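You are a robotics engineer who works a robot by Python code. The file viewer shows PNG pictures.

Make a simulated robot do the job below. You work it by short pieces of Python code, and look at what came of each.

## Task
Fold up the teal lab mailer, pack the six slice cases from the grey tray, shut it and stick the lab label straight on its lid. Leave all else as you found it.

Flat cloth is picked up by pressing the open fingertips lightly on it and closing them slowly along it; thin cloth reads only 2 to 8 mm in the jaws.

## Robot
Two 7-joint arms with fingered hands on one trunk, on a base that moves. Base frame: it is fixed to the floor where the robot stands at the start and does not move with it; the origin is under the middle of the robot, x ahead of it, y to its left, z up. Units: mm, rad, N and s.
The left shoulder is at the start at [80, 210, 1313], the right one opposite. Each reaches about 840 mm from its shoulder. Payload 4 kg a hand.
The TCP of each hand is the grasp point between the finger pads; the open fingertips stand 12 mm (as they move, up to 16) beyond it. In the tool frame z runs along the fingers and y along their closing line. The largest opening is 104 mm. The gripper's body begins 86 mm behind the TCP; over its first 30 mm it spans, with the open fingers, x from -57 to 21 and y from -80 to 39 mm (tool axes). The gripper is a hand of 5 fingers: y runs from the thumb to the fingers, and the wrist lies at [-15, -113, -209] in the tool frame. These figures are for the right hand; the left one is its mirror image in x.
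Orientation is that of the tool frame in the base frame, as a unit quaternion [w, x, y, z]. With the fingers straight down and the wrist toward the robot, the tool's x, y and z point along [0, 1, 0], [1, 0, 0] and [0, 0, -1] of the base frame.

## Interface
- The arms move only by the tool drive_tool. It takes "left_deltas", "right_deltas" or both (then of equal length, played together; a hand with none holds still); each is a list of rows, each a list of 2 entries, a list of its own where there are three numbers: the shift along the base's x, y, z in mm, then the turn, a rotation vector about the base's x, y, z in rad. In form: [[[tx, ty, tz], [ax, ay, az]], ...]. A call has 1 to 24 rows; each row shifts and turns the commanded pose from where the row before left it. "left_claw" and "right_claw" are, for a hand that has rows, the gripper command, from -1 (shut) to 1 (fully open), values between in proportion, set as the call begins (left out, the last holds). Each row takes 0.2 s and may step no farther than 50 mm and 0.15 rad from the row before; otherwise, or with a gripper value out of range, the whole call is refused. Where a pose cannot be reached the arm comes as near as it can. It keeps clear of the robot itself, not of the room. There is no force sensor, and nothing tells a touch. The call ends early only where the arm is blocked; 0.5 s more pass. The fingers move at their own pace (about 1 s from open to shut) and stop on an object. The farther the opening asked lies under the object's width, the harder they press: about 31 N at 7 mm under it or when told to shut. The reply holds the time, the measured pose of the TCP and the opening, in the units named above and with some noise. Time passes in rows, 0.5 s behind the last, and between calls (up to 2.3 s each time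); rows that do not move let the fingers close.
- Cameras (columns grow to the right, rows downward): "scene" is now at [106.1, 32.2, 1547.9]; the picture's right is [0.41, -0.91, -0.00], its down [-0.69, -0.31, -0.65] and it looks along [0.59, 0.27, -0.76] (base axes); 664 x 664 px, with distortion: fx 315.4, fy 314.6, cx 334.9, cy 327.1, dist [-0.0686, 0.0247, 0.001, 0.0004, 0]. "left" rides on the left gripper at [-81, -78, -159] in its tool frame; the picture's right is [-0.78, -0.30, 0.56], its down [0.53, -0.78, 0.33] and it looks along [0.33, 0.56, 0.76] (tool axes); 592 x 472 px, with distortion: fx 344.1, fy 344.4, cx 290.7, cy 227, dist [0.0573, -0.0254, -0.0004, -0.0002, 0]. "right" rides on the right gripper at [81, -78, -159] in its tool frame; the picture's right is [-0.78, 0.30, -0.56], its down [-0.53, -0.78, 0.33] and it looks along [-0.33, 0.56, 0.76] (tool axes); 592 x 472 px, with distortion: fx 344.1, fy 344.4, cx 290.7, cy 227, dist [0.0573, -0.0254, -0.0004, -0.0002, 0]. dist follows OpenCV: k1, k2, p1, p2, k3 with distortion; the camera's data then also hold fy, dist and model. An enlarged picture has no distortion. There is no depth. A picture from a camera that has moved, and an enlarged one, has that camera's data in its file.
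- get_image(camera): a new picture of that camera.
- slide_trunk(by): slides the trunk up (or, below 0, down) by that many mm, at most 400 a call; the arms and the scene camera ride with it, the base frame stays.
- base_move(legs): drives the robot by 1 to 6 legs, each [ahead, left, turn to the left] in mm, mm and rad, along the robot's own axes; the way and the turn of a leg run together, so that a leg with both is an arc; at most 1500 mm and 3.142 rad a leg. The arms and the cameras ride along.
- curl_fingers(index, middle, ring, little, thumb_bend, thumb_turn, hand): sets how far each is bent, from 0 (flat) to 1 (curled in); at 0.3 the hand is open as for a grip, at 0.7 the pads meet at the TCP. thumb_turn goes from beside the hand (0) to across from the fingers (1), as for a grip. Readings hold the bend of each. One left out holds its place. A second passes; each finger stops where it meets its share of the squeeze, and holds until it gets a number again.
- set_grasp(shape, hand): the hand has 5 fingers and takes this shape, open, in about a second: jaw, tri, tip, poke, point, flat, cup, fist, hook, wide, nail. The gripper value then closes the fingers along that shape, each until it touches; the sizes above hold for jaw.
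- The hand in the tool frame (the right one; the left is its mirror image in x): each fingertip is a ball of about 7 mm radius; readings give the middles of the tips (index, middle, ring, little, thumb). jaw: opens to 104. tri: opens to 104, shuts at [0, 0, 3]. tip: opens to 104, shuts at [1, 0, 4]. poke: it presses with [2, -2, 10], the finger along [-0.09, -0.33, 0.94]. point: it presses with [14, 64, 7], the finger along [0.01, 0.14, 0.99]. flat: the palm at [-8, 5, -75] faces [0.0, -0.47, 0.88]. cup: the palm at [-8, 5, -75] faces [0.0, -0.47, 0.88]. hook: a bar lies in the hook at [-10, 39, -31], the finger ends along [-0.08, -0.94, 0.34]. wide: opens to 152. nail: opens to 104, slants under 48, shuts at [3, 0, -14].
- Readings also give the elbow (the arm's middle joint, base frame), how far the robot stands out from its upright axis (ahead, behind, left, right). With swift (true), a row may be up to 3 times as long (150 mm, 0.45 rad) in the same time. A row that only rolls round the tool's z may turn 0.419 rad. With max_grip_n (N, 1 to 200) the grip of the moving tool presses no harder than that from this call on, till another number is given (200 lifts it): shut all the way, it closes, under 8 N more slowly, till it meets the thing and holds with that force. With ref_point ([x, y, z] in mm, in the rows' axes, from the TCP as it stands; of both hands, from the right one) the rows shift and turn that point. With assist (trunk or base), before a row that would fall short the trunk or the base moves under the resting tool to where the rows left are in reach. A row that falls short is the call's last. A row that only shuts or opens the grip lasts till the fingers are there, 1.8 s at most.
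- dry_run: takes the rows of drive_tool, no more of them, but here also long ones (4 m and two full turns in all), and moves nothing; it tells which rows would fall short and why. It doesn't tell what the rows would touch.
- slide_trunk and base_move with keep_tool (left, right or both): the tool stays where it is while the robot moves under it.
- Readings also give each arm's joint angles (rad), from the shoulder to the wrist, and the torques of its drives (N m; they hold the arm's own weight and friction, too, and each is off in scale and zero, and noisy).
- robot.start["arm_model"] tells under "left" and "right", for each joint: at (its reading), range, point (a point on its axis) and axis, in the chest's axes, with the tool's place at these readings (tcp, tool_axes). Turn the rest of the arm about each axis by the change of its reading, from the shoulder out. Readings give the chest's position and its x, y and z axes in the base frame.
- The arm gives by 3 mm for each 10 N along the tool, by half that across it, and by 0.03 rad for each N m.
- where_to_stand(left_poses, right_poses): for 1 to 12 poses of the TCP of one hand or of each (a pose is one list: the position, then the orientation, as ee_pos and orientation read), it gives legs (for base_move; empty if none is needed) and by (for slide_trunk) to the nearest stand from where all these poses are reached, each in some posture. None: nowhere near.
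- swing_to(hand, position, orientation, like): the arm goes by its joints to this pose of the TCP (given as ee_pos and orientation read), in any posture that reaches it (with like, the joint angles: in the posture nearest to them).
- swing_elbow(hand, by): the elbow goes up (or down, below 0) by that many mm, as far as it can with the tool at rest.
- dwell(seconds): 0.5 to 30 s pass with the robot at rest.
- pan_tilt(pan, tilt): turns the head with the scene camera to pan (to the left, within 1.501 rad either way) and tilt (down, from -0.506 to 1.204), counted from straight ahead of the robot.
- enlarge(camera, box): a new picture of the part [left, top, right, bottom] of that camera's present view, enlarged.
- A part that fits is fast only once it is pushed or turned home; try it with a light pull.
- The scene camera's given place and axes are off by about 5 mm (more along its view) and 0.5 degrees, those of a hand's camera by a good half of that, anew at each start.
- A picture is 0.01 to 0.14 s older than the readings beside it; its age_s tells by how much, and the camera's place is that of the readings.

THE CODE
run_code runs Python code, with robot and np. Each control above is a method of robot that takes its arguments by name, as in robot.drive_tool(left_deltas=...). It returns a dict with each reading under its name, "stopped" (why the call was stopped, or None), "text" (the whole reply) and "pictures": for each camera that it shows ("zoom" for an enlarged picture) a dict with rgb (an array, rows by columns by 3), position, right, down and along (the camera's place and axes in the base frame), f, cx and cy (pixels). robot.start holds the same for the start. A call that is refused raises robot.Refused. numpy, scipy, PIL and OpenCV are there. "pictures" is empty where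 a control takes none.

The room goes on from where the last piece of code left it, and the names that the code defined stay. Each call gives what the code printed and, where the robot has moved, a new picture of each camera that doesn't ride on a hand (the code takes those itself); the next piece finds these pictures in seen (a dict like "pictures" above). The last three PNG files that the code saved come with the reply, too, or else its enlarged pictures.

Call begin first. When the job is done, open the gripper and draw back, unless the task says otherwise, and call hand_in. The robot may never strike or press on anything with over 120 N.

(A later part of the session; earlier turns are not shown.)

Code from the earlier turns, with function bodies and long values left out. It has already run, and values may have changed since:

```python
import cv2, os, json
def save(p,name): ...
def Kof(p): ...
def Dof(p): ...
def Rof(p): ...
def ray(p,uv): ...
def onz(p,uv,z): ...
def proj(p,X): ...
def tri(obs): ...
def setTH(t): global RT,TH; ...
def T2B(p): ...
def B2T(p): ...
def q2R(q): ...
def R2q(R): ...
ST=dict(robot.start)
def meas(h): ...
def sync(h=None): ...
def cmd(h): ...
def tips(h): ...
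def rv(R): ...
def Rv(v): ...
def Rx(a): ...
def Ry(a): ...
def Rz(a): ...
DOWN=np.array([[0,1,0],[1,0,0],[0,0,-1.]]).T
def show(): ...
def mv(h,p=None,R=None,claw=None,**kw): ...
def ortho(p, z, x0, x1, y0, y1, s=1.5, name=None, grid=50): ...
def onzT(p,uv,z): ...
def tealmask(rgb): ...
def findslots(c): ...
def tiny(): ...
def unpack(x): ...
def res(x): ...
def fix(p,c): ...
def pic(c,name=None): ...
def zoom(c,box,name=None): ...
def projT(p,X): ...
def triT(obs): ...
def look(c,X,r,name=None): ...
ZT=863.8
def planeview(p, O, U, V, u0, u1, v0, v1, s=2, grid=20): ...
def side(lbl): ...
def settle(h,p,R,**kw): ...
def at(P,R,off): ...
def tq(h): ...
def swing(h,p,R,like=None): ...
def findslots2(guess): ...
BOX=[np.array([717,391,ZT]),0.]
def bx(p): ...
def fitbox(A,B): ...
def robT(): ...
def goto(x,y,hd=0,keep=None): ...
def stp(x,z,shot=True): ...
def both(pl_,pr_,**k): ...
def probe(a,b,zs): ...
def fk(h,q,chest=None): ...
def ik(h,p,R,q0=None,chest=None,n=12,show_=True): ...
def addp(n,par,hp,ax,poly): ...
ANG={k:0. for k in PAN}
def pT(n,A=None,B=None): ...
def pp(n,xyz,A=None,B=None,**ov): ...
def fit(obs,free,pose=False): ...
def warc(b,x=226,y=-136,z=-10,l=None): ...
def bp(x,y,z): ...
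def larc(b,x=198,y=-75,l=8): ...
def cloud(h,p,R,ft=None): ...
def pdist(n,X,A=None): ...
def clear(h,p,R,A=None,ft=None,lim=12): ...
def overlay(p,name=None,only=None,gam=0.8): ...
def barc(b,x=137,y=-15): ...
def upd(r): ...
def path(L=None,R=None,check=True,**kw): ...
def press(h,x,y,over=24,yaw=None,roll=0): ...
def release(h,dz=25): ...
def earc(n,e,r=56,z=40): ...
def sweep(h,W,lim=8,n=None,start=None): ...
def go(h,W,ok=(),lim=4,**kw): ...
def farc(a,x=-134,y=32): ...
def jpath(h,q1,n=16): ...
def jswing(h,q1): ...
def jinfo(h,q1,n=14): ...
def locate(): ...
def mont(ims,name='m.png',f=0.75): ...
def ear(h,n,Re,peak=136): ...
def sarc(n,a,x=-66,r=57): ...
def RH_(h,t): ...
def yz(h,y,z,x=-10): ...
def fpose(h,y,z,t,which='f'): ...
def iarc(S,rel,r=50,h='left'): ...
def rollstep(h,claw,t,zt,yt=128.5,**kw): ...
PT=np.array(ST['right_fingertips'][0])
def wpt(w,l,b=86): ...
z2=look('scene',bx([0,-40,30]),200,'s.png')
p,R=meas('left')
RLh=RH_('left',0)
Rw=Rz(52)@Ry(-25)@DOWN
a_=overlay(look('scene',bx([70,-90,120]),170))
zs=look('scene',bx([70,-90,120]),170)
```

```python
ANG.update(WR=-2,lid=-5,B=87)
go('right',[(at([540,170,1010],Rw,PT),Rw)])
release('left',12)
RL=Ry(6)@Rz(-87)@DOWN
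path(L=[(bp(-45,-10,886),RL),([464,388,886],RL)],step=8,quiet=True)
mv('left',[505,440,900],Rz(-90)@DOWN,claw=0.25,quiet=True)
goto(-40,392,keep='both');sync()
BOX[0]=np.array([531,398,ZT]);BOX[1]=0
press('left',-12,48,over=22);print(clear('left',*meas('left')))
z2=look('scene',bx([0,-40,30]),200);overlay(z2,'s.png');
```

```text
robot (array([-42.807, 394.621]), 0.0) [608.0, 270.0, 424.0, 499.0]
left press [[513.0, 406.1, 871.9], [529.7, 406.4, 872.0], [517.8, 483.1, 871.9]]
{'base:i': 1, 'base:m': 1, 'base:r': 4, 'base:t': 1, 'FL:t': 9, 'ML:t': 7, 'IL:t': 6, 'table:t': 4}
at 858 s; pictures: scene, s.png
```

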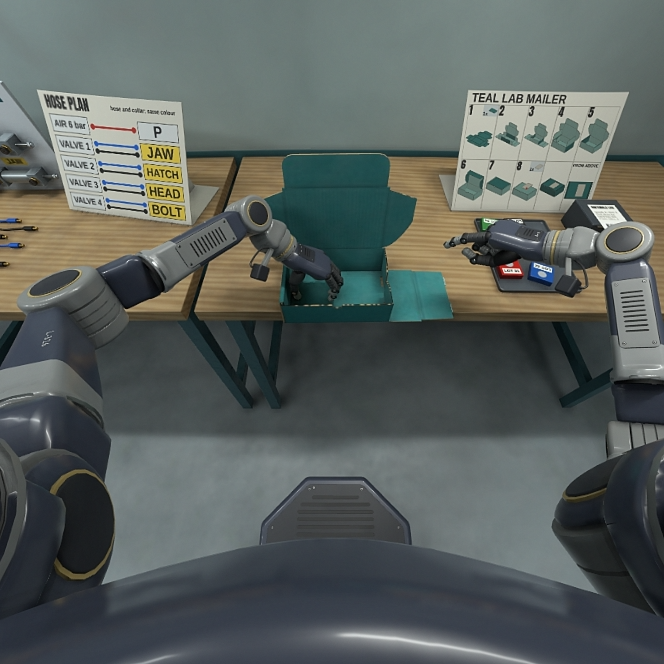

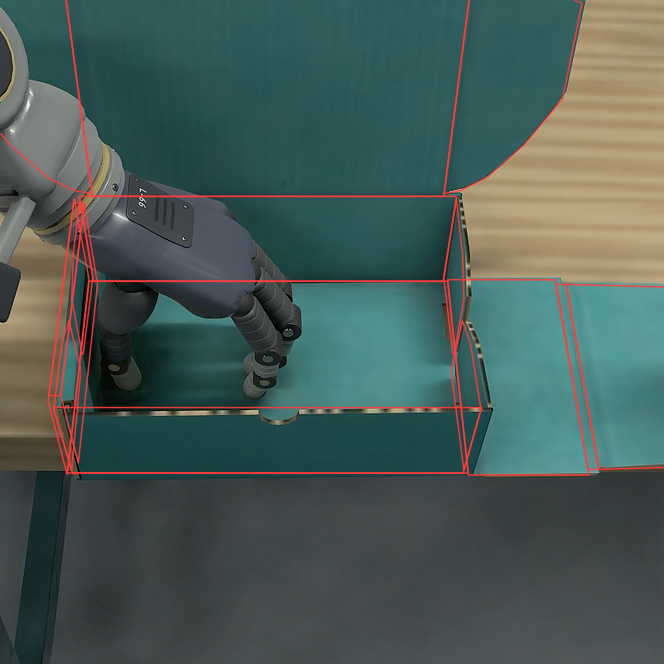

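```python
fit([(z2,'F',(-147.7,11),(259,411)),(z2,'F',(-147.7,-11),(299,410)),(z2,'F',1,(490,408)),(z2,'SR',1,(598,475)),(z2,'SR',2,(564,279)),(z2,'B',1,(461,194))],['F','B'],pose=True)
RsR=Rz(43)@Ry(-35)@DOWN;R2R=Rz(55)@Ry(-38)@DOWN
P0=sarc('SR',-22,-63);print(P0)
go('right',[(at([420,150,940],RsR,PT),RsR),(at([422,188,838],RsR,PT),RsR)],step=25);sync('right')
go('right',[(at([448,210,833],RsR,PT),RsR),(at([468,P0[1],833],RsR,PT),RsR)],ok=('SR:i','MR:i','IR:'),step=10)
path(R=[(at(sarc('SR',a,-63),RsR,PT),RsR) for a in(-10,0,10,20,32)],step=7,quiet=True)
ANG['SR']=38;a_=overlay(look('scene',bx([0,-150,40]),150))
path(R=[(at(sarc('SR',45,-58),RsR,PT),RsR),(at(sarc('SR',60,-50),R2R,PT),R2R),(at(sarc('SR',75,-35),R2R,PT),R2R),(at(sarc('SR',90,-30),R2R,PT),R2R)],step=7,quiet=True)
ANG['SR']=90;b_=overlay(look('scene',bx([0,-120,60]),140))
path(R=[(at(sarc('SR',a,-30),R2R,PT),R2R) for a in(75,60,42)],step=10,quiet=True)
ANG['SR']=57;zs=look('scene',bx([0,-120,60]),140);mont([a_,b_,overlay(zs)]);show()
```

```text
{'F': np.float64(86.0), 'B': np.float64(84.5)} [529.  392.8 863.8] 0.5 res [-0.8 -0.4 -0.4 -0.   1.2  0.3  0.3 -0.1 -1.6  0.4  1.3 -0.2]
[467.583 223.719 832.903]
left pos [518.9 439.9 874.7] err [-0.1 -7.1 22.7] rot err [-0.06  -0.007  0.007] w 61.5 q [ 0.39  1.26 -1.55  0.96  1.88 -1.09 -1.17]
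right pos [486.2 175.  855.1] err [ 3.3 -2.1 -0.3] rot err [ 0.003 -0.001 -0.001] w 0.0 q [ 1.09  0.46 -0.87  1.21  1.66 -1.26 -1.54]
at 871 s; pictures: scene, m.png
```

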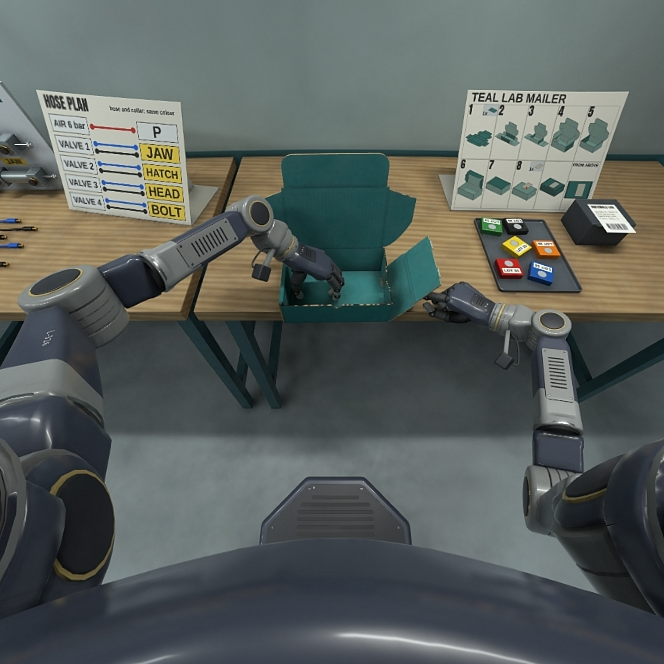

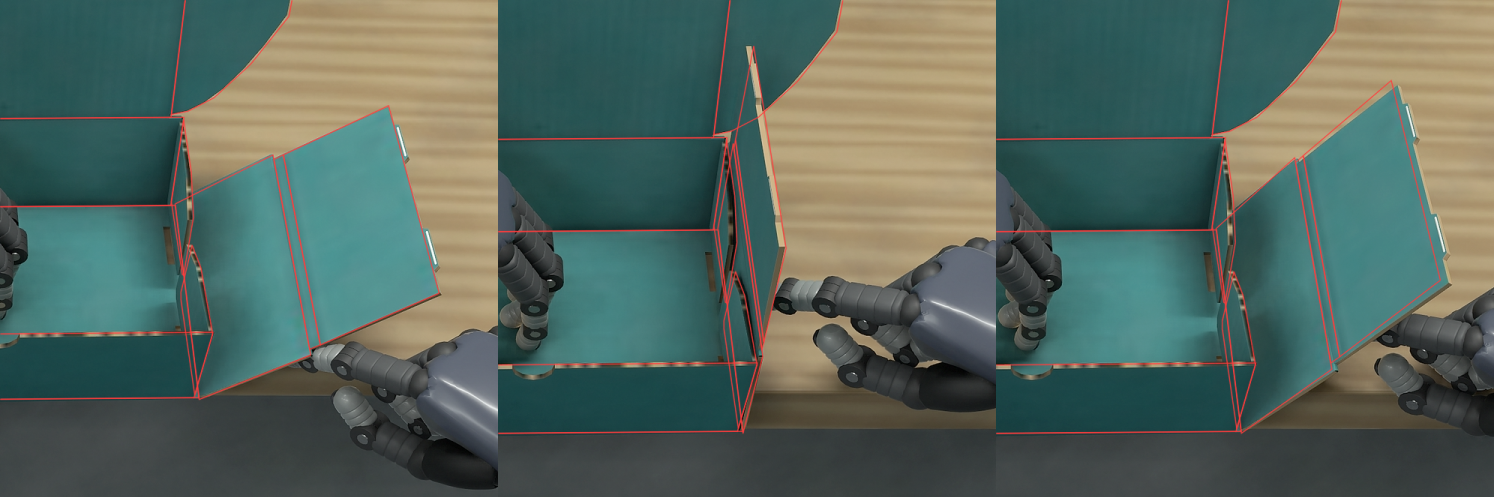

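```python
ANG['SR']=55
go('right',[(at(sarc('SR',25,-50,r=70),R2R,PT),R2R),(at([460,130,935],R2R,PT),R2R),(at([470,100,1000],R2R,PT),R2R)],ok=('SR:i','MR:i','IR:'),step=20)
release('left',12);goto(60,388,keep='both');sync();press('left',-12,50,over=22);print(clear('left',*meas('left')))
upd(robot.set_grasp(shape='jaw',hand='right'));mv('right',claw=0.17,quiet=True);sync('right')
z2=look('scene',bx([0,-40,30]),200);overlay(z2,'s.png')
W=[]
for S,rel,t in[(42,0,45),(55,0,46),(68,10,45),(80,20,40),(90,35,35),(90,60,33),(90,90,30)]:
    y,z,A=iarc(S,rel,r=58 if S<60 else 52,h='right');p,R=fpose('right',y,z,t);W.append((p,R))
    X,r_,nm=cloud('right',p,R);m=X[:,1]-r_<10
    print(S,rel,round(y),round(z),clear('right',p,R,A,lim=6),'low over tray',(X[m,2]-r_[m]).min().round() if m.any() else None)
```

```text
robot (array([ 61.399, 389.432]), 0.0020000000000000018) [519.0, 270.0, 472.0, 582.0]
left press [[510.2, 401.7, 870.4], [527.5, 401.7, 870.4], [517.0, 479.7, 870.7]]
{'base:i': -1, 'base:m': -1, 'base:r': 2, 'base:t': -1, 'FL:t': 8, 'SL:t': 11, 'ML:t': 6, 'IL:t': 4, 'table:m': 2}
42 0 226 84 {'IR:i': -6, 'IR:m': -6, 'IR:r': -5, 'IR:l': -1} low over tray 944.0
55 0 204 106 {'IR:i': -3, 'IR:m': -5, 'IR:r': -3, 'IR:l': 2} low over tray 961.0
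68 10 167 122 {'IR:i': 0, 'IR:m': -2, 'IR:r': 1} low over tray 981.0
80 20 131 130 {'IR:i': 0, 'IR:m': 0, 'IR:r': 3} low over tray 1008.0
90 35 95 125 {'IR:i': 0, 'IR:m': 0, 'IR:r': 3} low over tray 1029.0
90 60 75 111 {'IR:i': 0, 'IR:m': 0, 'IR:r': 4} low over tray None
90 90 62 85 {'FR:t': 6, 'SR:t': 0, 'IR:i': 0, 'IR:m': 0, 'IR:r': 3} low over tray None
at 884 s; pictures: scene, s.png
```

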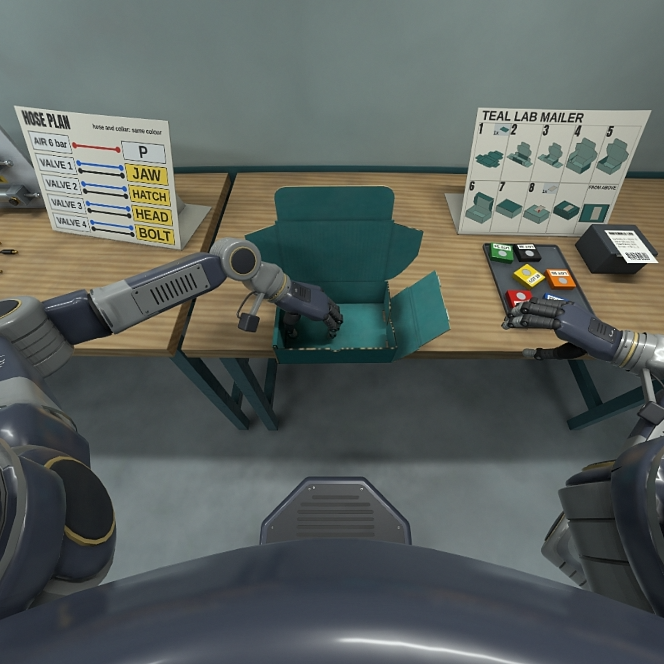

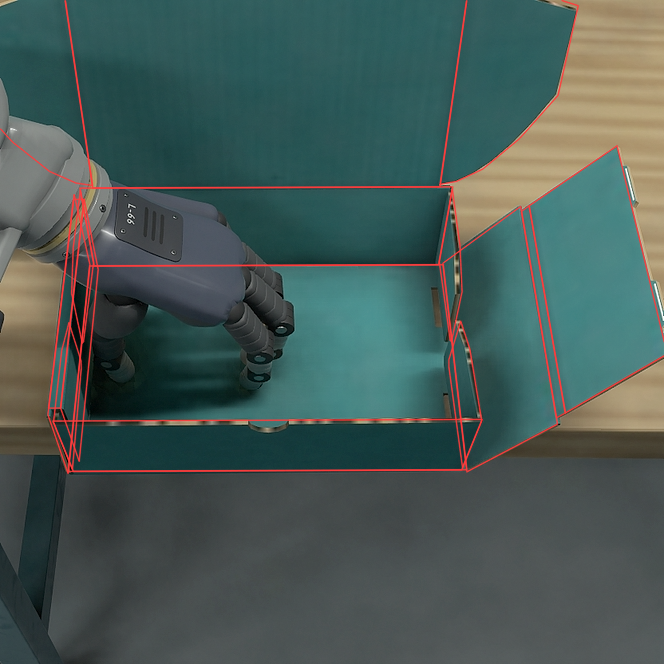

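```python
go('right',[(W[0][0]+[0,-45,25],W[0][1]),(W[0][0]+[0,-25,5],W[0][1])],step=25,ok=('IR:',));sync('right')
path(R=W[:5],step=8,quiet=True)
ANG.update(SR=90,MR=17,IR=18);a_=overlay(look('scene',bx([0,-90,60]),130))
path(R=W[5:],step=7,quiet=True);print(((tips('right')-BOX[0])@Rz(BOX[1])).round())
ANG.update(SR=90,MR=45,IR=45);b_=overlay(look('scene',bx([0,-90,60]),130));mont([a_,b_],f=0.9)
```

```text
[[ -16.  -67.   85.]
 [   1.  -66.   85.]
 [  16.  -68.   89.]
 [  33.  -72.  100.]
 [ -11. -133.   48.]]
at 893 s; pictures: scene, m.png
```

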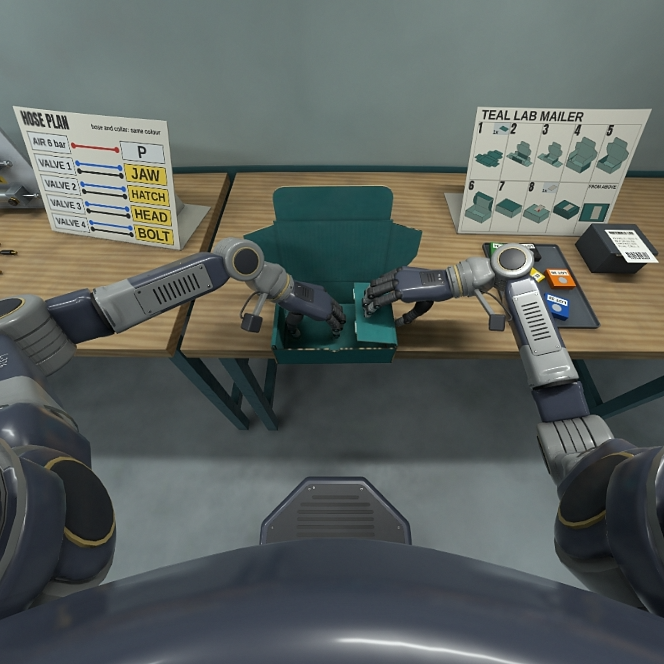

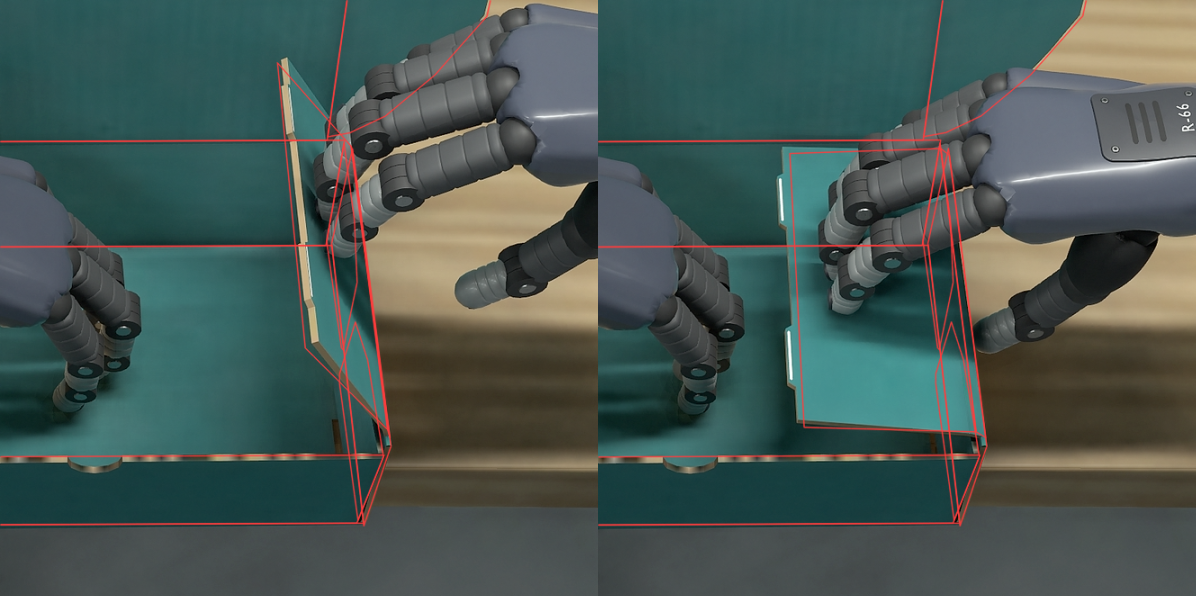

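```python
show();sync('right')
for a in[(0.03,17,46),(-0.15,3,42),(-0.35,-3,38),(-0.52,-3,34)]: rollstep('right',*a)
ANG.update(MR=80,IR=80);a_=overlay(look('scene',bx([0,-90,40]),110));mont([a_,look('left',bx([0,-105,20]),100)['rgb']],f=0.8)
```

```text
left pos [517.  433.6 874.4] err [  0.5 -10.1  22.4] rot err [-0.076 -0.006  0.001] w 65.5 q [ 0.66  1.23 -1.7   1.49  1.72 -0.94 -0.88]
right pos [519.5 292.2 933.6] err [-0.4 -3.5  1.6] rot err [0.007 0.006 0.001] w 60.0 q [ 0.83  0.67 -0.97  1.39  1.71 -1.53 -1.32]
0.03 mid [  1.7 -63.6  64.5] thumb [  -9.1 -130.2   45.2] w 53.9
-0.15 mid [  1.2 -72.4  43.2] thumb [  -9.5 -127.7   40.6] w 42.4
-0.35 mid [  1.9 -81.9  33.4] thumb [  -8.8 -126.2   36.9] w 30.8
-0.52 mid [ -0.2 -86.9  29.8] thumb [ -12.3 -126.    34.3] w 28.4
at 903 s; pictures: scene, m.png
```

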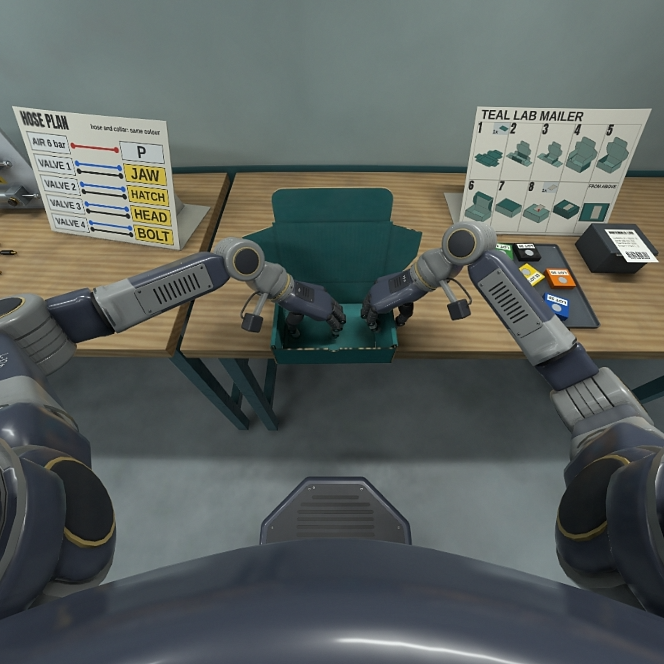

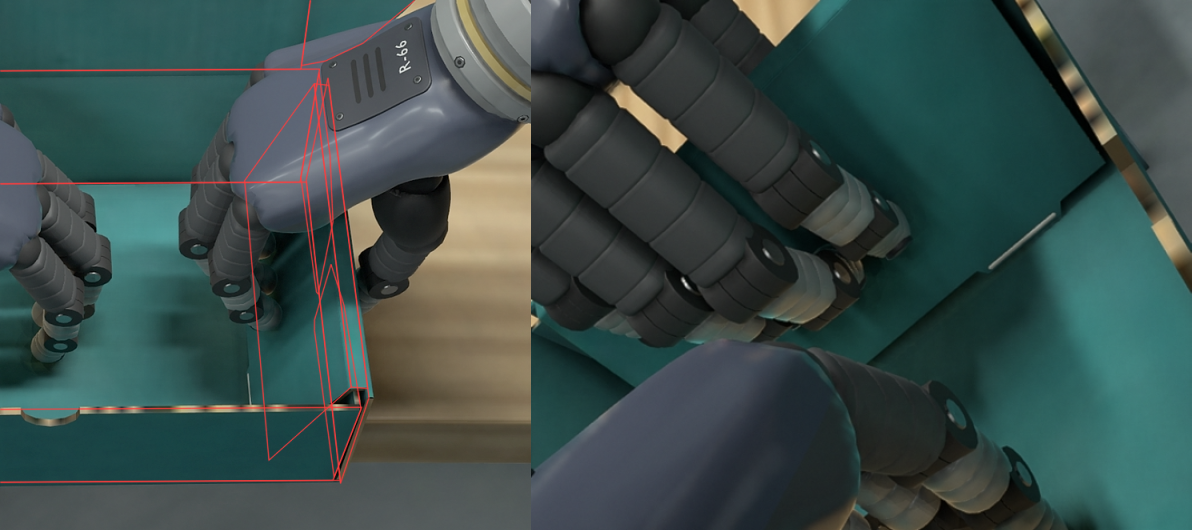

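```python
rollstep('right',-0.66,-2,31,yt=128.5)
rollstep('right',-0.8,0,29,yt=128.5)
mv('right',claw=-1,quiet=True,check=False,max_grip_n=20)
print((tips('right')-BOX[0])[[1,4]].round(1),ST['right_gripper_width'])
mv('right',cmd('right')[0]+[0,-1.5,-4],None,quiet=True,check=False,step=2)
a_=look('left',bx([-25,-112,3]),50)['rgb']
for c in(-0.7,-0.5,-0.2): mv('right',claw=c,quiet=True,check=False,max_grip_n=200)
b_=look('left',bx([-25,-112,3]),50)['rgb'];mont([a_,b_],f=0.65)
ANG.update(MR=90,IR=90)
p,R=meas('right');mv('right',p+[0,0,80],R,quiet=True,step=15);sync('right')
mv('right',[490,150,1010],Rz(70)@DOWN,quiet=True)
look('left',bx([0,-112,20]),110,'l.png');
```

```text
-0.66 mid [  0.9 -93.   28.8] thumb [ -10.1 -124.5   31.6] w 21.1
-0.8 mid [  0.  -94.9  28.7] thumb [ -11.6 -124.8   30. ] w 18.5
[[   1.9  -96.4   29.3]
 [ -10.5 -125.5   29.8]] 17.6
at 914 s; pictures: scene, m.png, l.png
```

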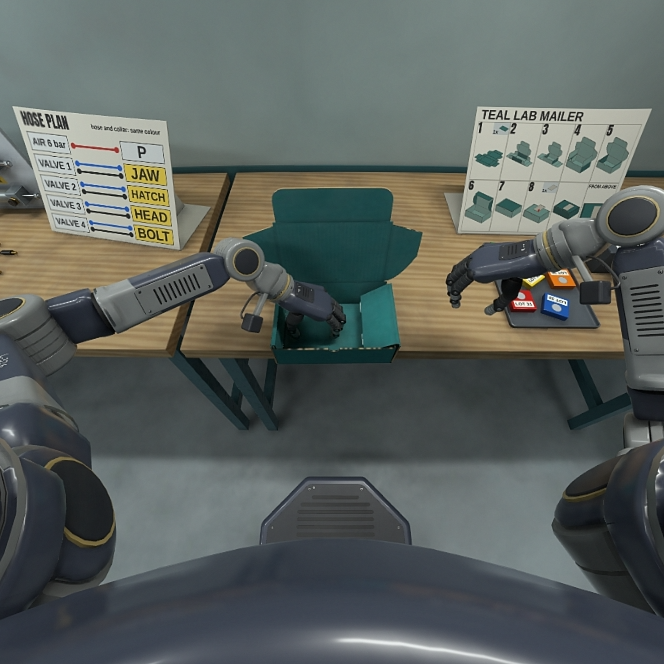

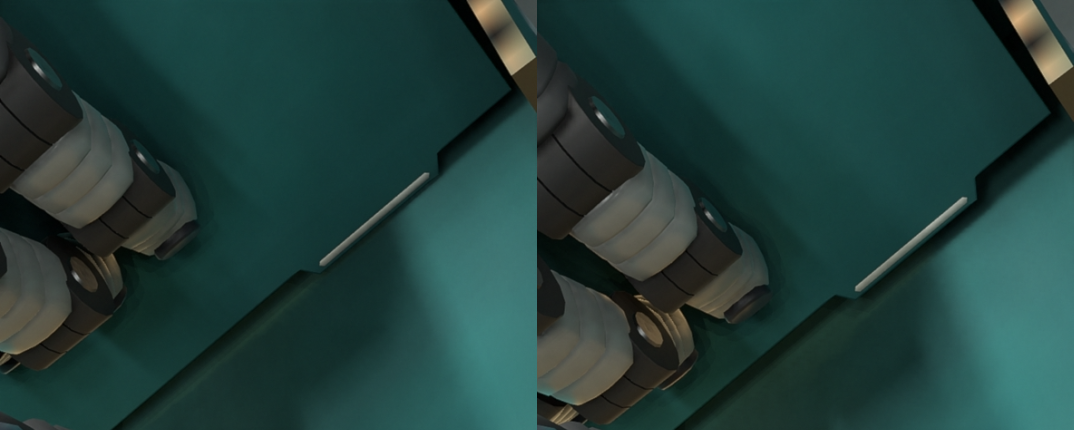

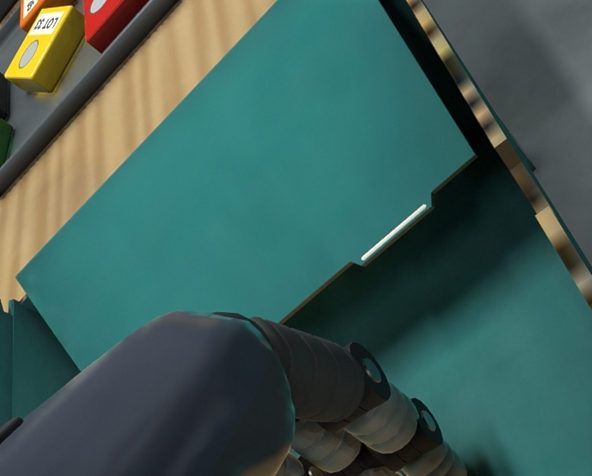

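```python
ANG.update(SR=84,MR=66,IR=66)
zs=look('scene',bx([0,-90,40]),110);zl=pic('left');mont([overlay(zs),overlay(zl)],f=0.9)
```

```text
at 914 s; pictures: m.png
```

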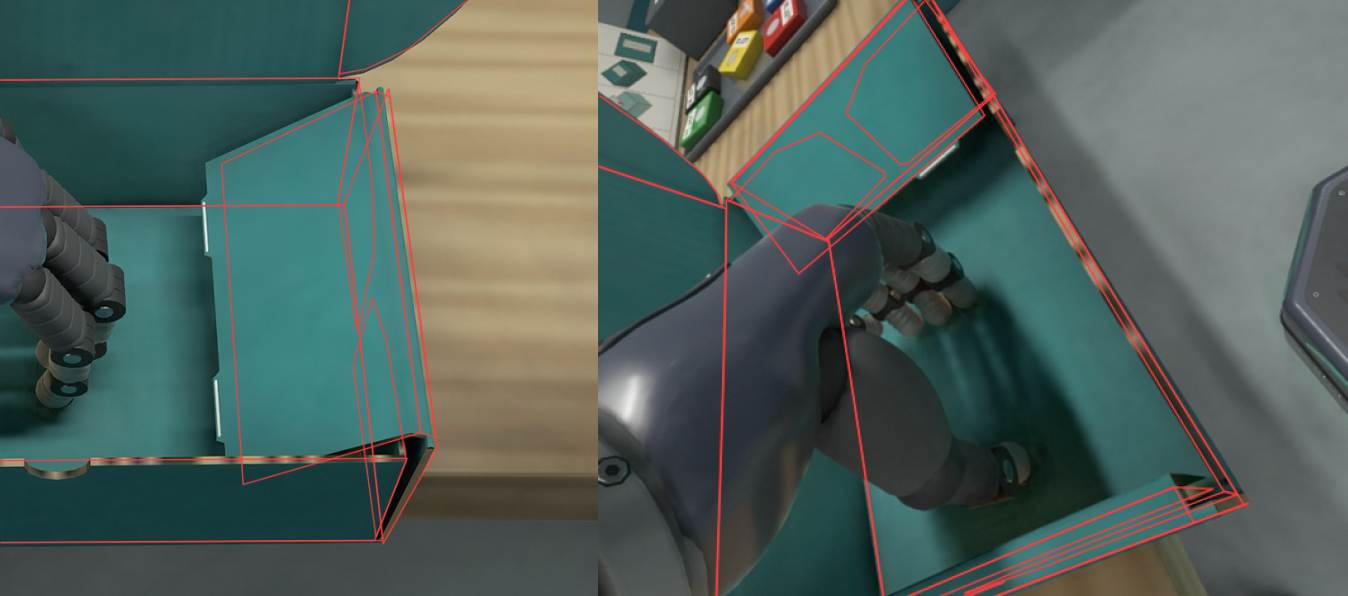

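```python
ANG.update(SR=86,MR=62,IR=62)
mv('right',claw=0.03,quiet=True)
R=RH_('right',15);p=at(yz('right',138,46),R,[0,-33,3])
go('right',[(p+[0,-10,75],R),(p+[0,0,20],R)],step=20);sync('right');go('right',[(p,R)],step=8,ok=('IR:',))
for a in[(0.03,12,44),(-0.15,3,40),(-0.35,-3,30),(-0.5,-2,19),(-0.62,0,13.5)]: rollstep('right',*a)
a_=look('left',bx([-25,-112,3]),50)['rgb']
rollstep('right',-0.8,0,13.5,yt=128.5)
b_=look('left',bx([-25,-112,3]),50)['rgb'];mont([a_,b_],f=0.65);show()
```

```text
0.03 mid [  2.1 -62.9  55.6] thumb [  -9.7 -130.8   42.8] w 51.4
-0.15 mid [  1.1 -74.5  42.5] thumb [  -9.9 -124.4   38.9] w 37.4
-0.35 mid [  1.6 -84.6  26.6] thumb [  -9.3 -125.4   30.1] w 30.6
-0.5 mid [  1.2 -92.9  14.9] thumb [ -11.  -125.3   19. ] w 23.1
-0.62 mid [ -0.  -93.3  11.2] thumb [ -11.3 -124.9   14.2] w 21.3
-0.8 mid [  -1.3 -106.2   11.7] thumb [ -11.  -126.2   15.1] w 13.8
left pos [517.8 433.  875.2] err [  1.3 -10.6  23.2] rot err [-0.075 -0.009  0.003] w 67.3 q [ 0.66  1.23 -1.7   1.49  1.73 -0.95 -0.88]
right pos [517.7 274.8 878.7] err [-2.4 -0.7 -0.4] rot err [0.002 0.002 0.003] w 13.8 q [ 0.77  0.82 -1.19  1.49  1.33 -1.48 -1.07]
at 931 s; pictures: scene, m.png
```

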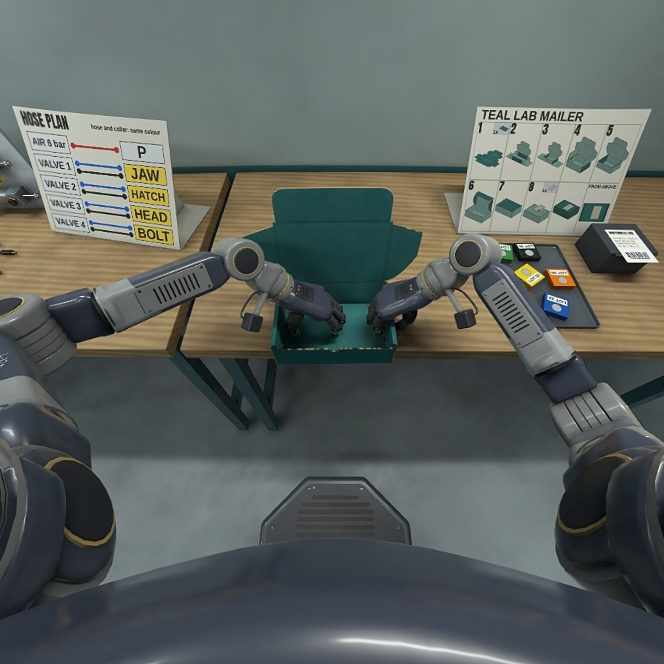

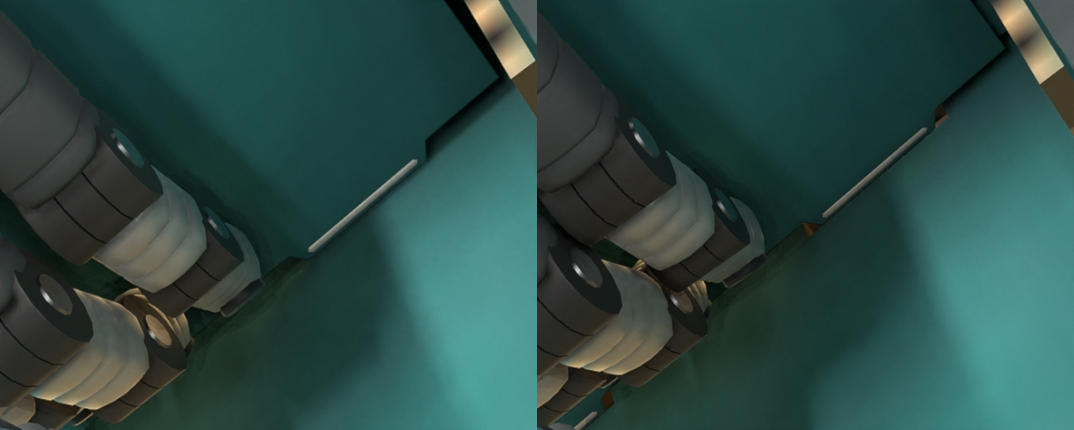

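```python
mv('right',claw=-1,quiet=True,check=False,max_grip_n=20);print(ST['right_gripper_width'])
for c in(-0.7,-0.5,-0.2): mv('right',claw=c,quiet=True,check=False,max_grip_n=200)
ANG.update(SR=90,MR=90,IR=90,FR=90,BR=90)
p,R=meas('right');mv('right',p+[0,0,90],R,quiet=True,step=15);sync('right')
release('left');mv('left',cmd('left')[0]+[-10,-10,60],None,quiet=True)
path(L=[([500,520,975],Rz(-75)@DOWN)],R=[([500,265,975],Rz(75)@DOWN)],quiet=True)
a_=look('left',bx([0,-112,10]),85)['rgb'];b_=look('right',bx([0,112,10]),85)['rgb'];mont([a_,b_],f=0.8)
path(L=[([480,640,1000],Rz(-70)@DOWN)],R=[([480,140,1000],Rz(70)@DOWN)],quiet=True)
z2=look('scene',bx([0,0,50]),170,'s.png')
```

```text
13.0
at 942 s; pictures: scene, m.png, s.png
```

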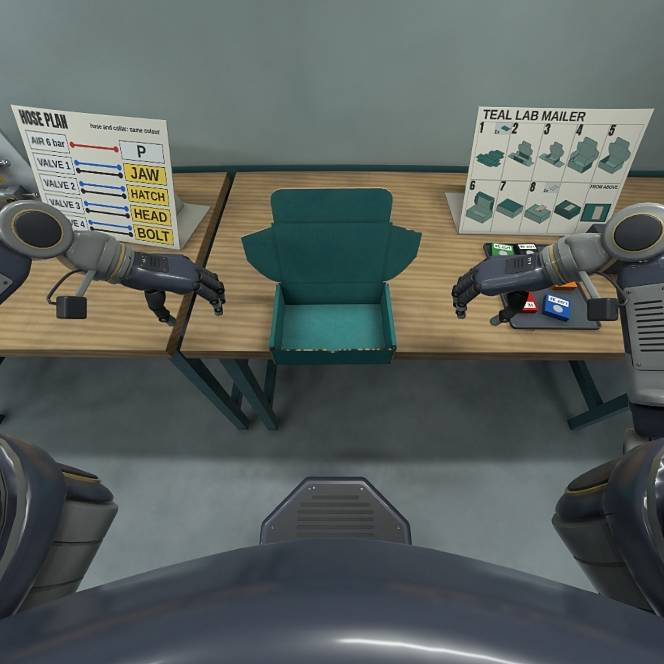

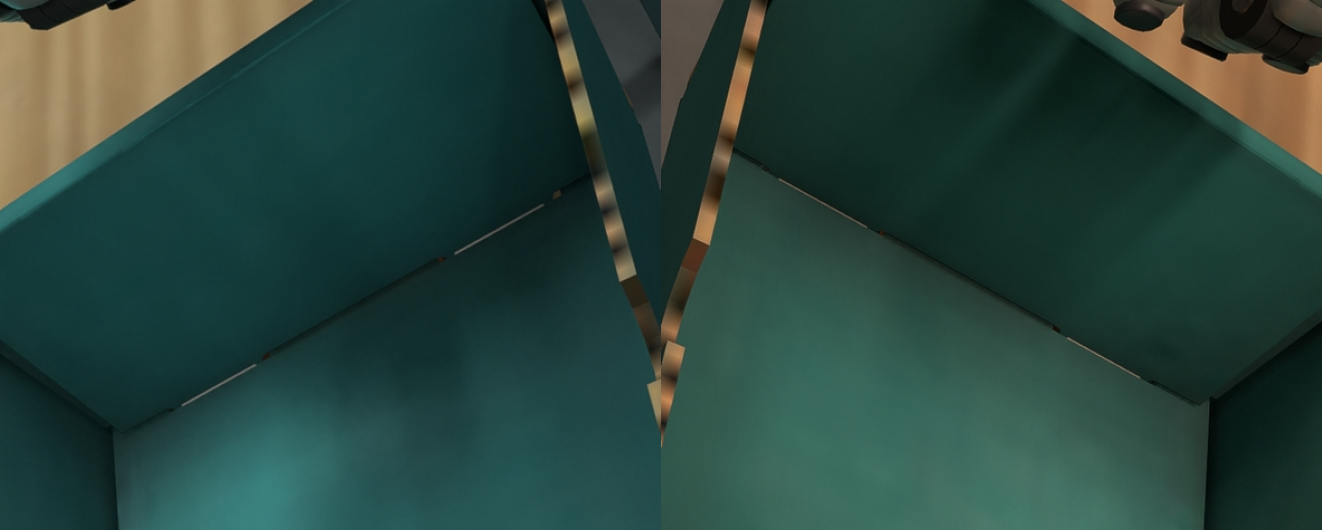

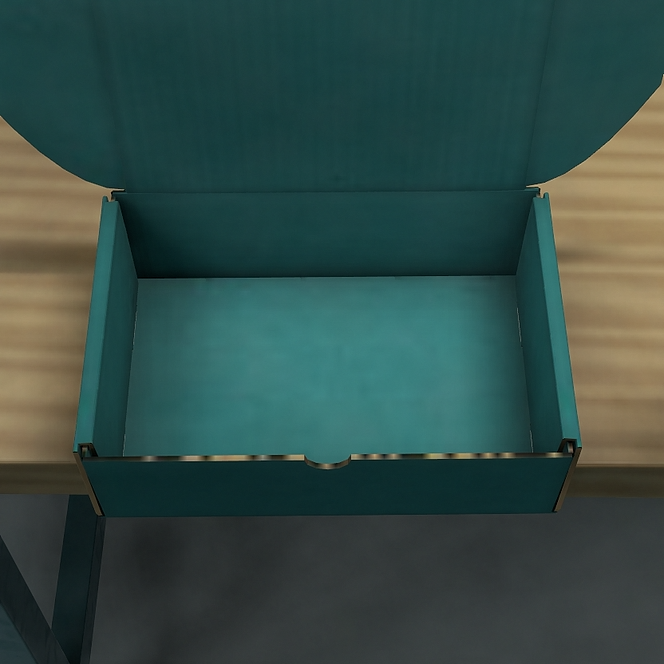

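```python
def boxfit(z,pts,free=('F','B')):
    key={'nL':('F',(-147.7,11)),'nR':('F',(-147.7,-11)),'FR':('F',1),'FL':('F',2),'BR':('B',1),'BL':('B',2),'iBL':('base',(75.2,110)),'iBR':('base',(75.2,-110)),'lidR':('lid',1),'lidL':('lid',2)}
    fit([(z,*key[k],uv) for k,uv in pts.items()],list(free),pose=True)
boxfit(z2,dict(nL=(305,458),nR=(350,457),iBL=(138,279),iBR=(516,275),BR=(539,189),BL=(113,194)))
path(L=[(yz('left',116,120),RH_('left',0))],R=[(yz('right',116,120),RH_('right',0))],lclaw=-0.3,rclaw=-0.3,quiet=True);sync()
path(L=[(yz('left',116,45),RH_('left',0))],R=[(yz('right',116,45),RH_('right',0))],step=12,quiet=True)
path(L=[(None,None)],R=[(None,None)],lclaw=-1,rclaw=-1,max_grip_n=8,quiet=True);print(ST['left_gripper_width'],ST['right_gripper_width'])
d=np.array([55,-25,1.])
path(L=[(cmd('left')[0]+d,None)],R=[(cmd('right')[0]+d,None)],step=8,quiet=True)
path(L=[(None,None)],R=[(None,None)],lclaw=-0.3,rclaw=-0.3,max_grip_n=200,quiet=True)
BOX[0][:2]+=d[:2]
path(L=[(cmd('left')[0]+[-15,0,85],None),([500,620,1010],Rz(-60)@DOWN)],R=[(cmd('right')[0]+[-15,0,85],None),([540,60,1010],Rz(20)@DOWN)],quiet=True)
goto(130,215,keep=None)
upd(robot.pan_tilt(pan=-0.15,tilt=1.0))
tiny()
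```

```text
{'F': np.float64(84.9), 'B': np.float64(87.5)} [529.7 396.7 863.8] 0.9 res [-0.1 -0.1  0.7  0.1  0.6 -0.1 -0.9  0.3  0.9  0.2 -1.2 -0.5]
7.0 6.5
robot (array([133.173, 214.578]), 0.0) [538.0, 270.0, 569.0, 505.0]
at 958 s; pictures: scene, t.png
```

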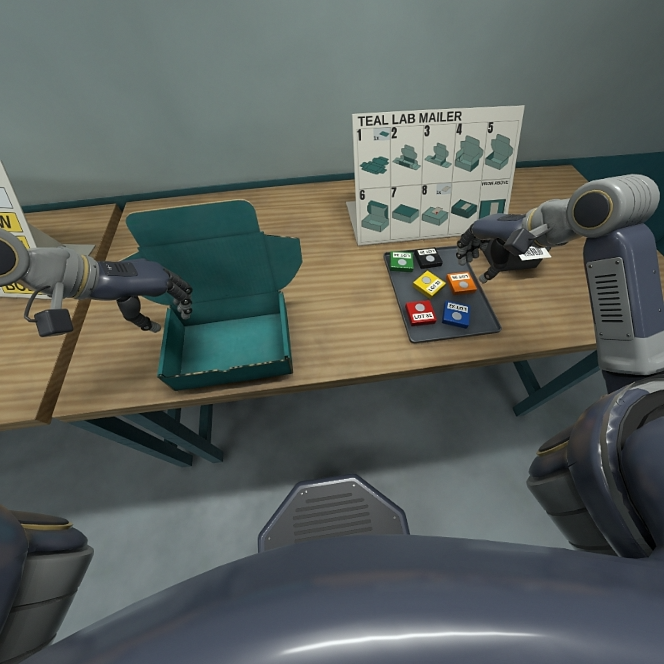

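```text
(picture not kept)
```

```python
print(clear('left',*meas('left'),lim=40))
mv('left',[470,540,1030],Rz(-50)@DOWN,quiet=True)
mv('right',[560,-170,1010],Rz(45)@DOWN,claw=1,quiet=True)
zs=look('scene',[660,-70,875],150,'s.png');zr=look('right',[660,-70,875],190,'r.png')
```

```text
{}
at 962 s; pictures: scene, s.png, r.png
```

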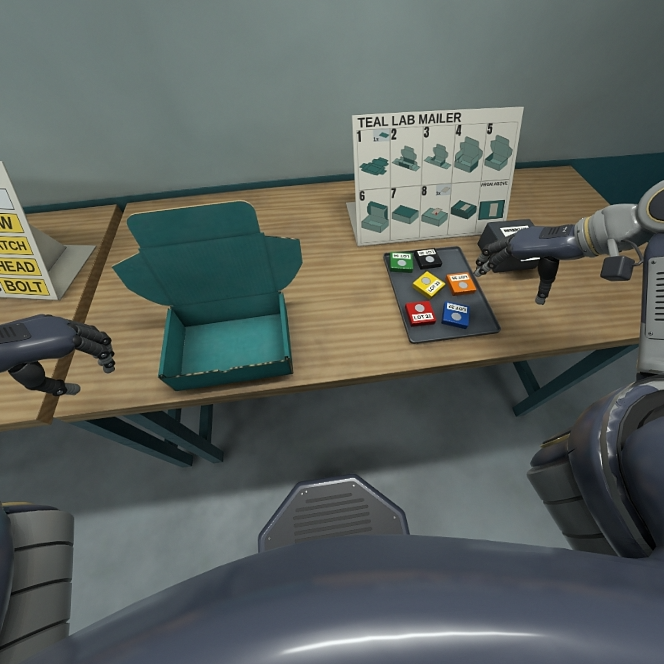

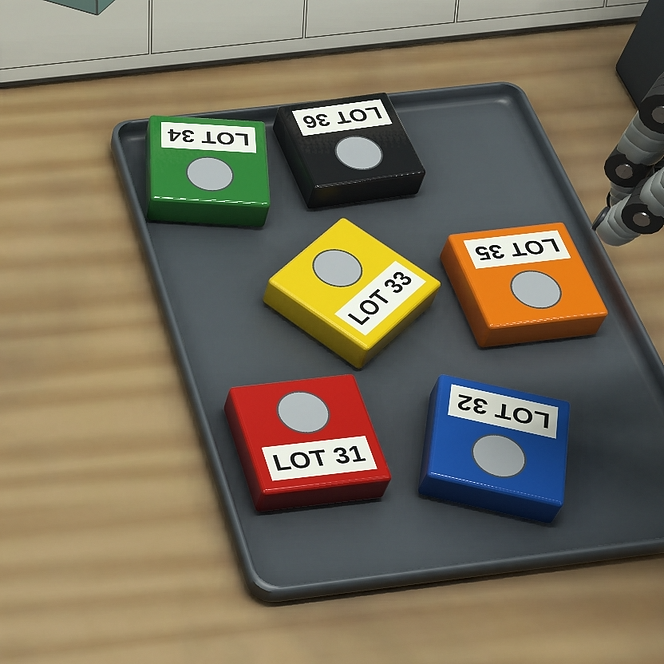

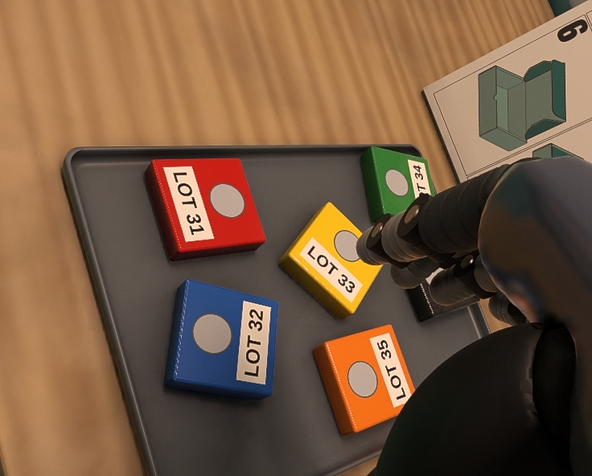

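```python
for a,b in[((303,411.5),(227,200)),((498,456),(212,333)),((536,289),(362,379)),((210,174),(396,182.5))]:
    print(triT([(zs,a),(zr,b)]))
_=ortho(zs,880.5,520,800,-170,60,3,'o.png',grid=20)
```

```text
(array([618.3, -44. , 881.5]), array([0.1, 0.1]))
(array([ 584.4, -118.6,  881. ]), array([0.3, 0.3]))
(array([ 667.9, -166.8,  882.2]), array([0.2, 0.2]))
(array([758.5, -40.6, 881.6]), array([0.3, 0.3]))
at 962 s; pictures: o.png
```

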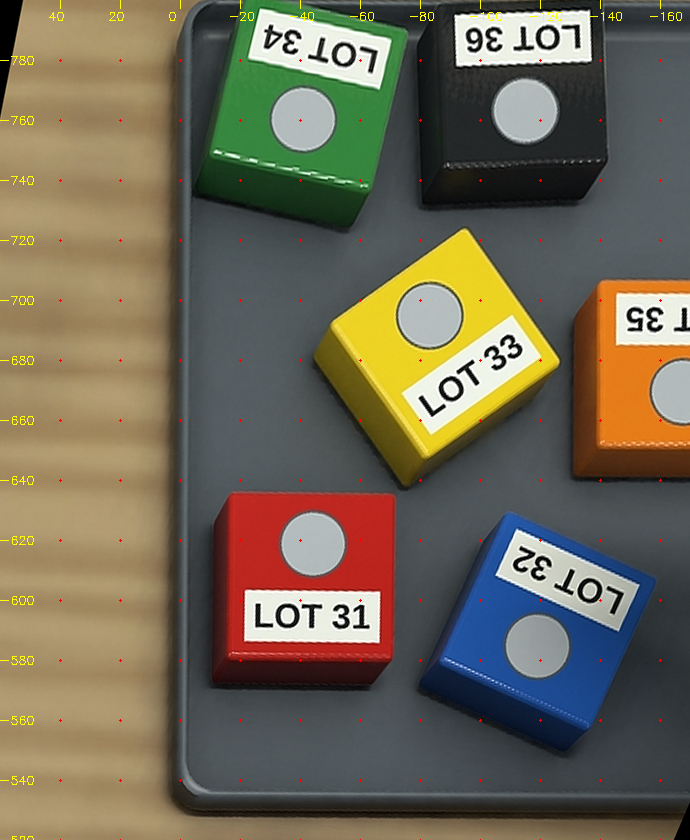

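```python
CASES=dict(red=([607.6,-44.0],0),blue=([593.2,-122.1],-24),orange=([678.2,-166.8],0),yellow=([685.0,-88.1],35),green=([768.7,-43],-13),black=([771.8,-114.1],1))
upd(robot.set_grasp(shape='tri',hand='right'))
mv('right',[560,-60,980],DOWN,claw=0.4,quiet=True)
print(ST['right_fingertips'],ST['right_gripper_width'])
def pick(n,z=878.5,shot=True):
    c,yw=CASES[n];R=Rz(yw)@DOWN;p=np.array([c[0],c[1],0])+R@[2.5,0,0]
    mv('right',p+[0,0,960],R,claw=0.38,quiet=True,max_grip_n=200)
    settle('right',p+[0,0,905],R)
    mv('right',p+[0,0,z],R,quiet=True,step=6)
    a=look('right',[c[0],c[1],878],75)['rgb']
    mv('right',claw=-1,quiet=True,check=False,max_grip_n=12)
    w=ST['right_gripper_width'];print(n,'w',w,meas('right')[0].round(1),(p+[0,0,z]).round(1),tips('right')[[0,1,4],2].round(1))
    mv('right',p+[0,0,z+30],R,quiet=True,step=8)
    b=look('right',[c[0],c[1],905],75)['rgb'];print('w',ST['right_gripper_width'])
    if shot: mont([a,b],f=0.6)
    assert 48<ST['right_gripper_width']<62
pick('red')
```

```text
[[8.1, 42.6, 4.3], [-8.6, 43.0, 3.7], [-24.5, -8.1, -55.4], [-35.3, -7.7, -61.9], [0.5, -44.2, 3.5]] 75.7
red w 53.4 [607.7 -41.1 879.5] [607.6 -41.5 878.5] [875.1 876.8 876.9]
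w 48.8
at 975 s; pictures: scene, m.png
```

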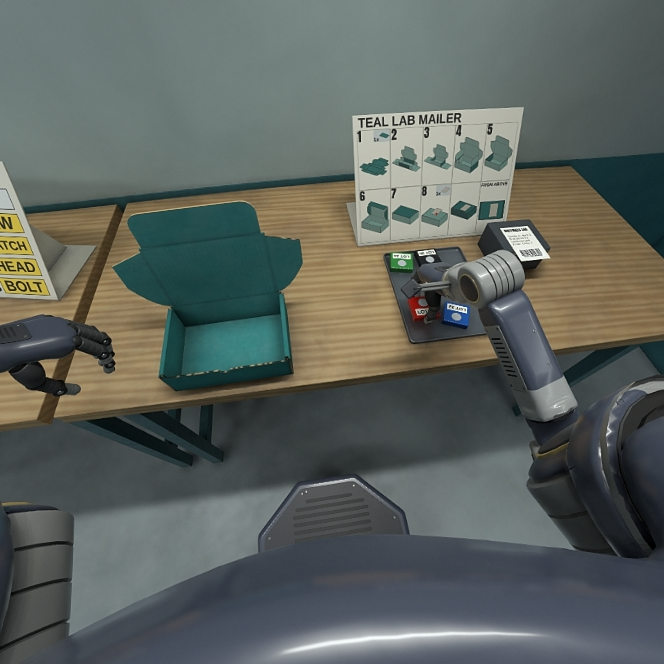

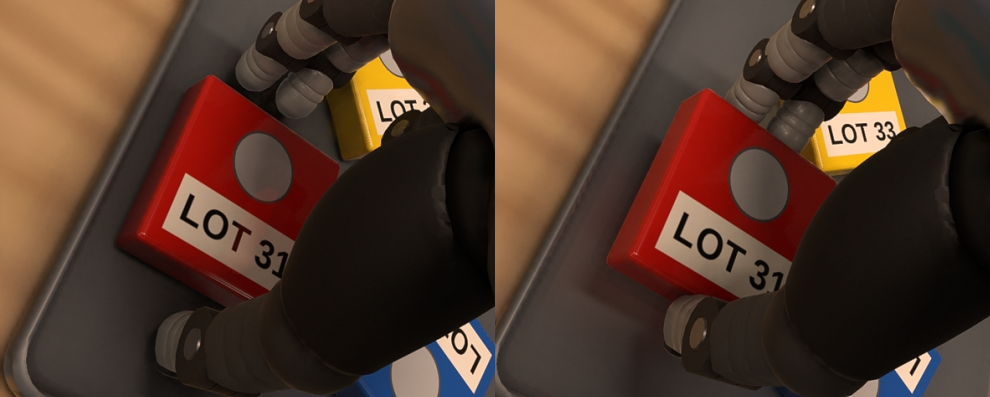

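```python
mv('right',cmd('right')[0]+[0,0,60],None,quiet=True,step=15)
p,R=meas('right');print(p,ST['right_gripper_width'],ST['right_fingertips'])
def casewire(z,C,Rm,im=None):
    im=np.asarray(z['rgb']).astype(np.uint8).copy() if im is None else im
    V=np.array([[x,y,h] for h in(0,-17.5) for x,y in[(-27.5,-27.5),(27.5,-27.5),(27.5,27.5),(-27.5,27.5)]])@Rm.T+C
    uv=projT(z,V)
    for i,j in[(0,1),(1,2),(2,3),(3,0),(4,5),(5,6),(6,7),(7,4),(0,4),(1,5),(2,6),(3,7)]: cv2.line(im,tuple(int(v) for v in uv[i]),tuple(int(v) for v in uv[j]),(0,255,255),1,cv2.LINE_AA)
    return im
def held():
    p,R=meas('right');C=p+R@[-2.5,0,-2.5];Rm=R@DOWN.T
    return casewire(look('right',C,60),C,Rm),casewire(look('scene',C,60),C,Rm)
mont(held(),f=0.75)
```

```text
[608.713 -41.956 968.5  ] 48.8 [[9.2, 26.8, 4.2], [-8.0, 27.3, 4.2], [-25.5, -4.1, -66.2], [-36.5, -6.7, -71.5], [-0.1, -37.6, 3.9]]
at 976 s; pictures: scene, m.png
```

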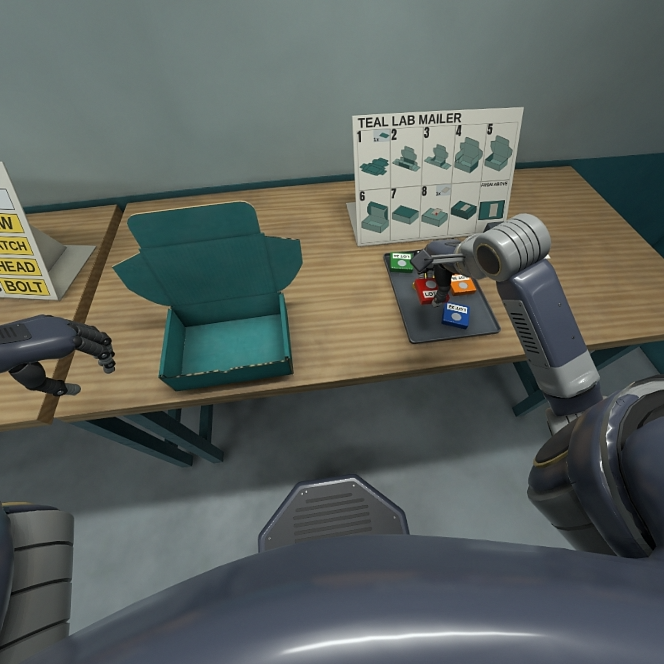

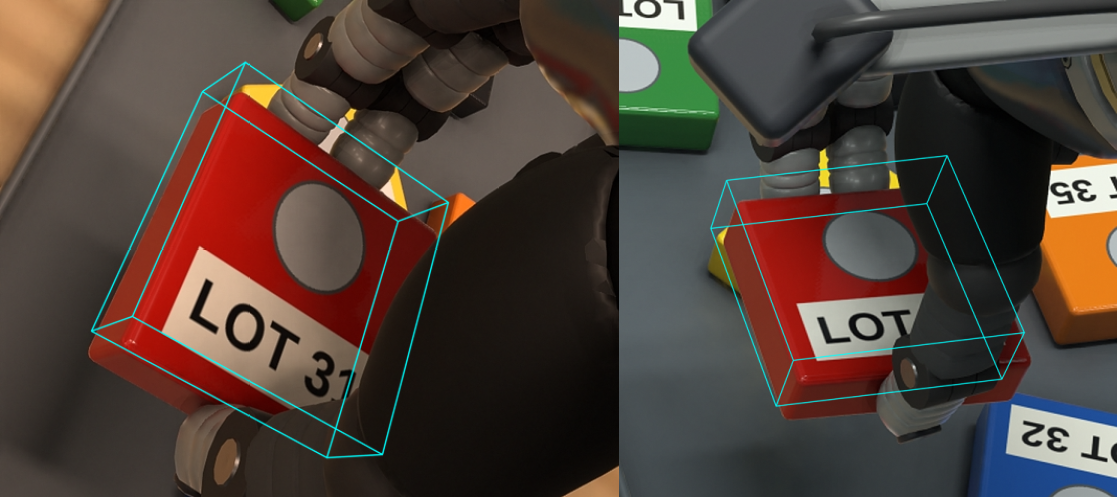

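```python
mv('right',[550,-30,1000],DOWN,quiet=True)
upd(robot.pan_tilt(pan=0,tilt=1.0))
goto(125,450)
z2=look('scene',bx([0,0,50]),170);overlay(z2,'s.png');show()
```

```text
robot (array([124.464, 446.15 ]), 0.0030000000000000027) [480.0, 270.0, 553.0, 466.0]
left pos [ 461.7  773.1 1030.8] err [0. 0. 0.] rot err [0. 0. 0.] w 34.2 q [ 1.83  1.48 -1.44  2.01  1.97 -1.24 -0.74]
right pos [541.2 202.1 998.7] err [0. 0. 0.] rot err [0. 0. 0.] w 48.8 q [ 1.15  0.73 -1.11  2.23  0.61 -1.77  0.44]
at 981 s; pictures: scene, s.png
```

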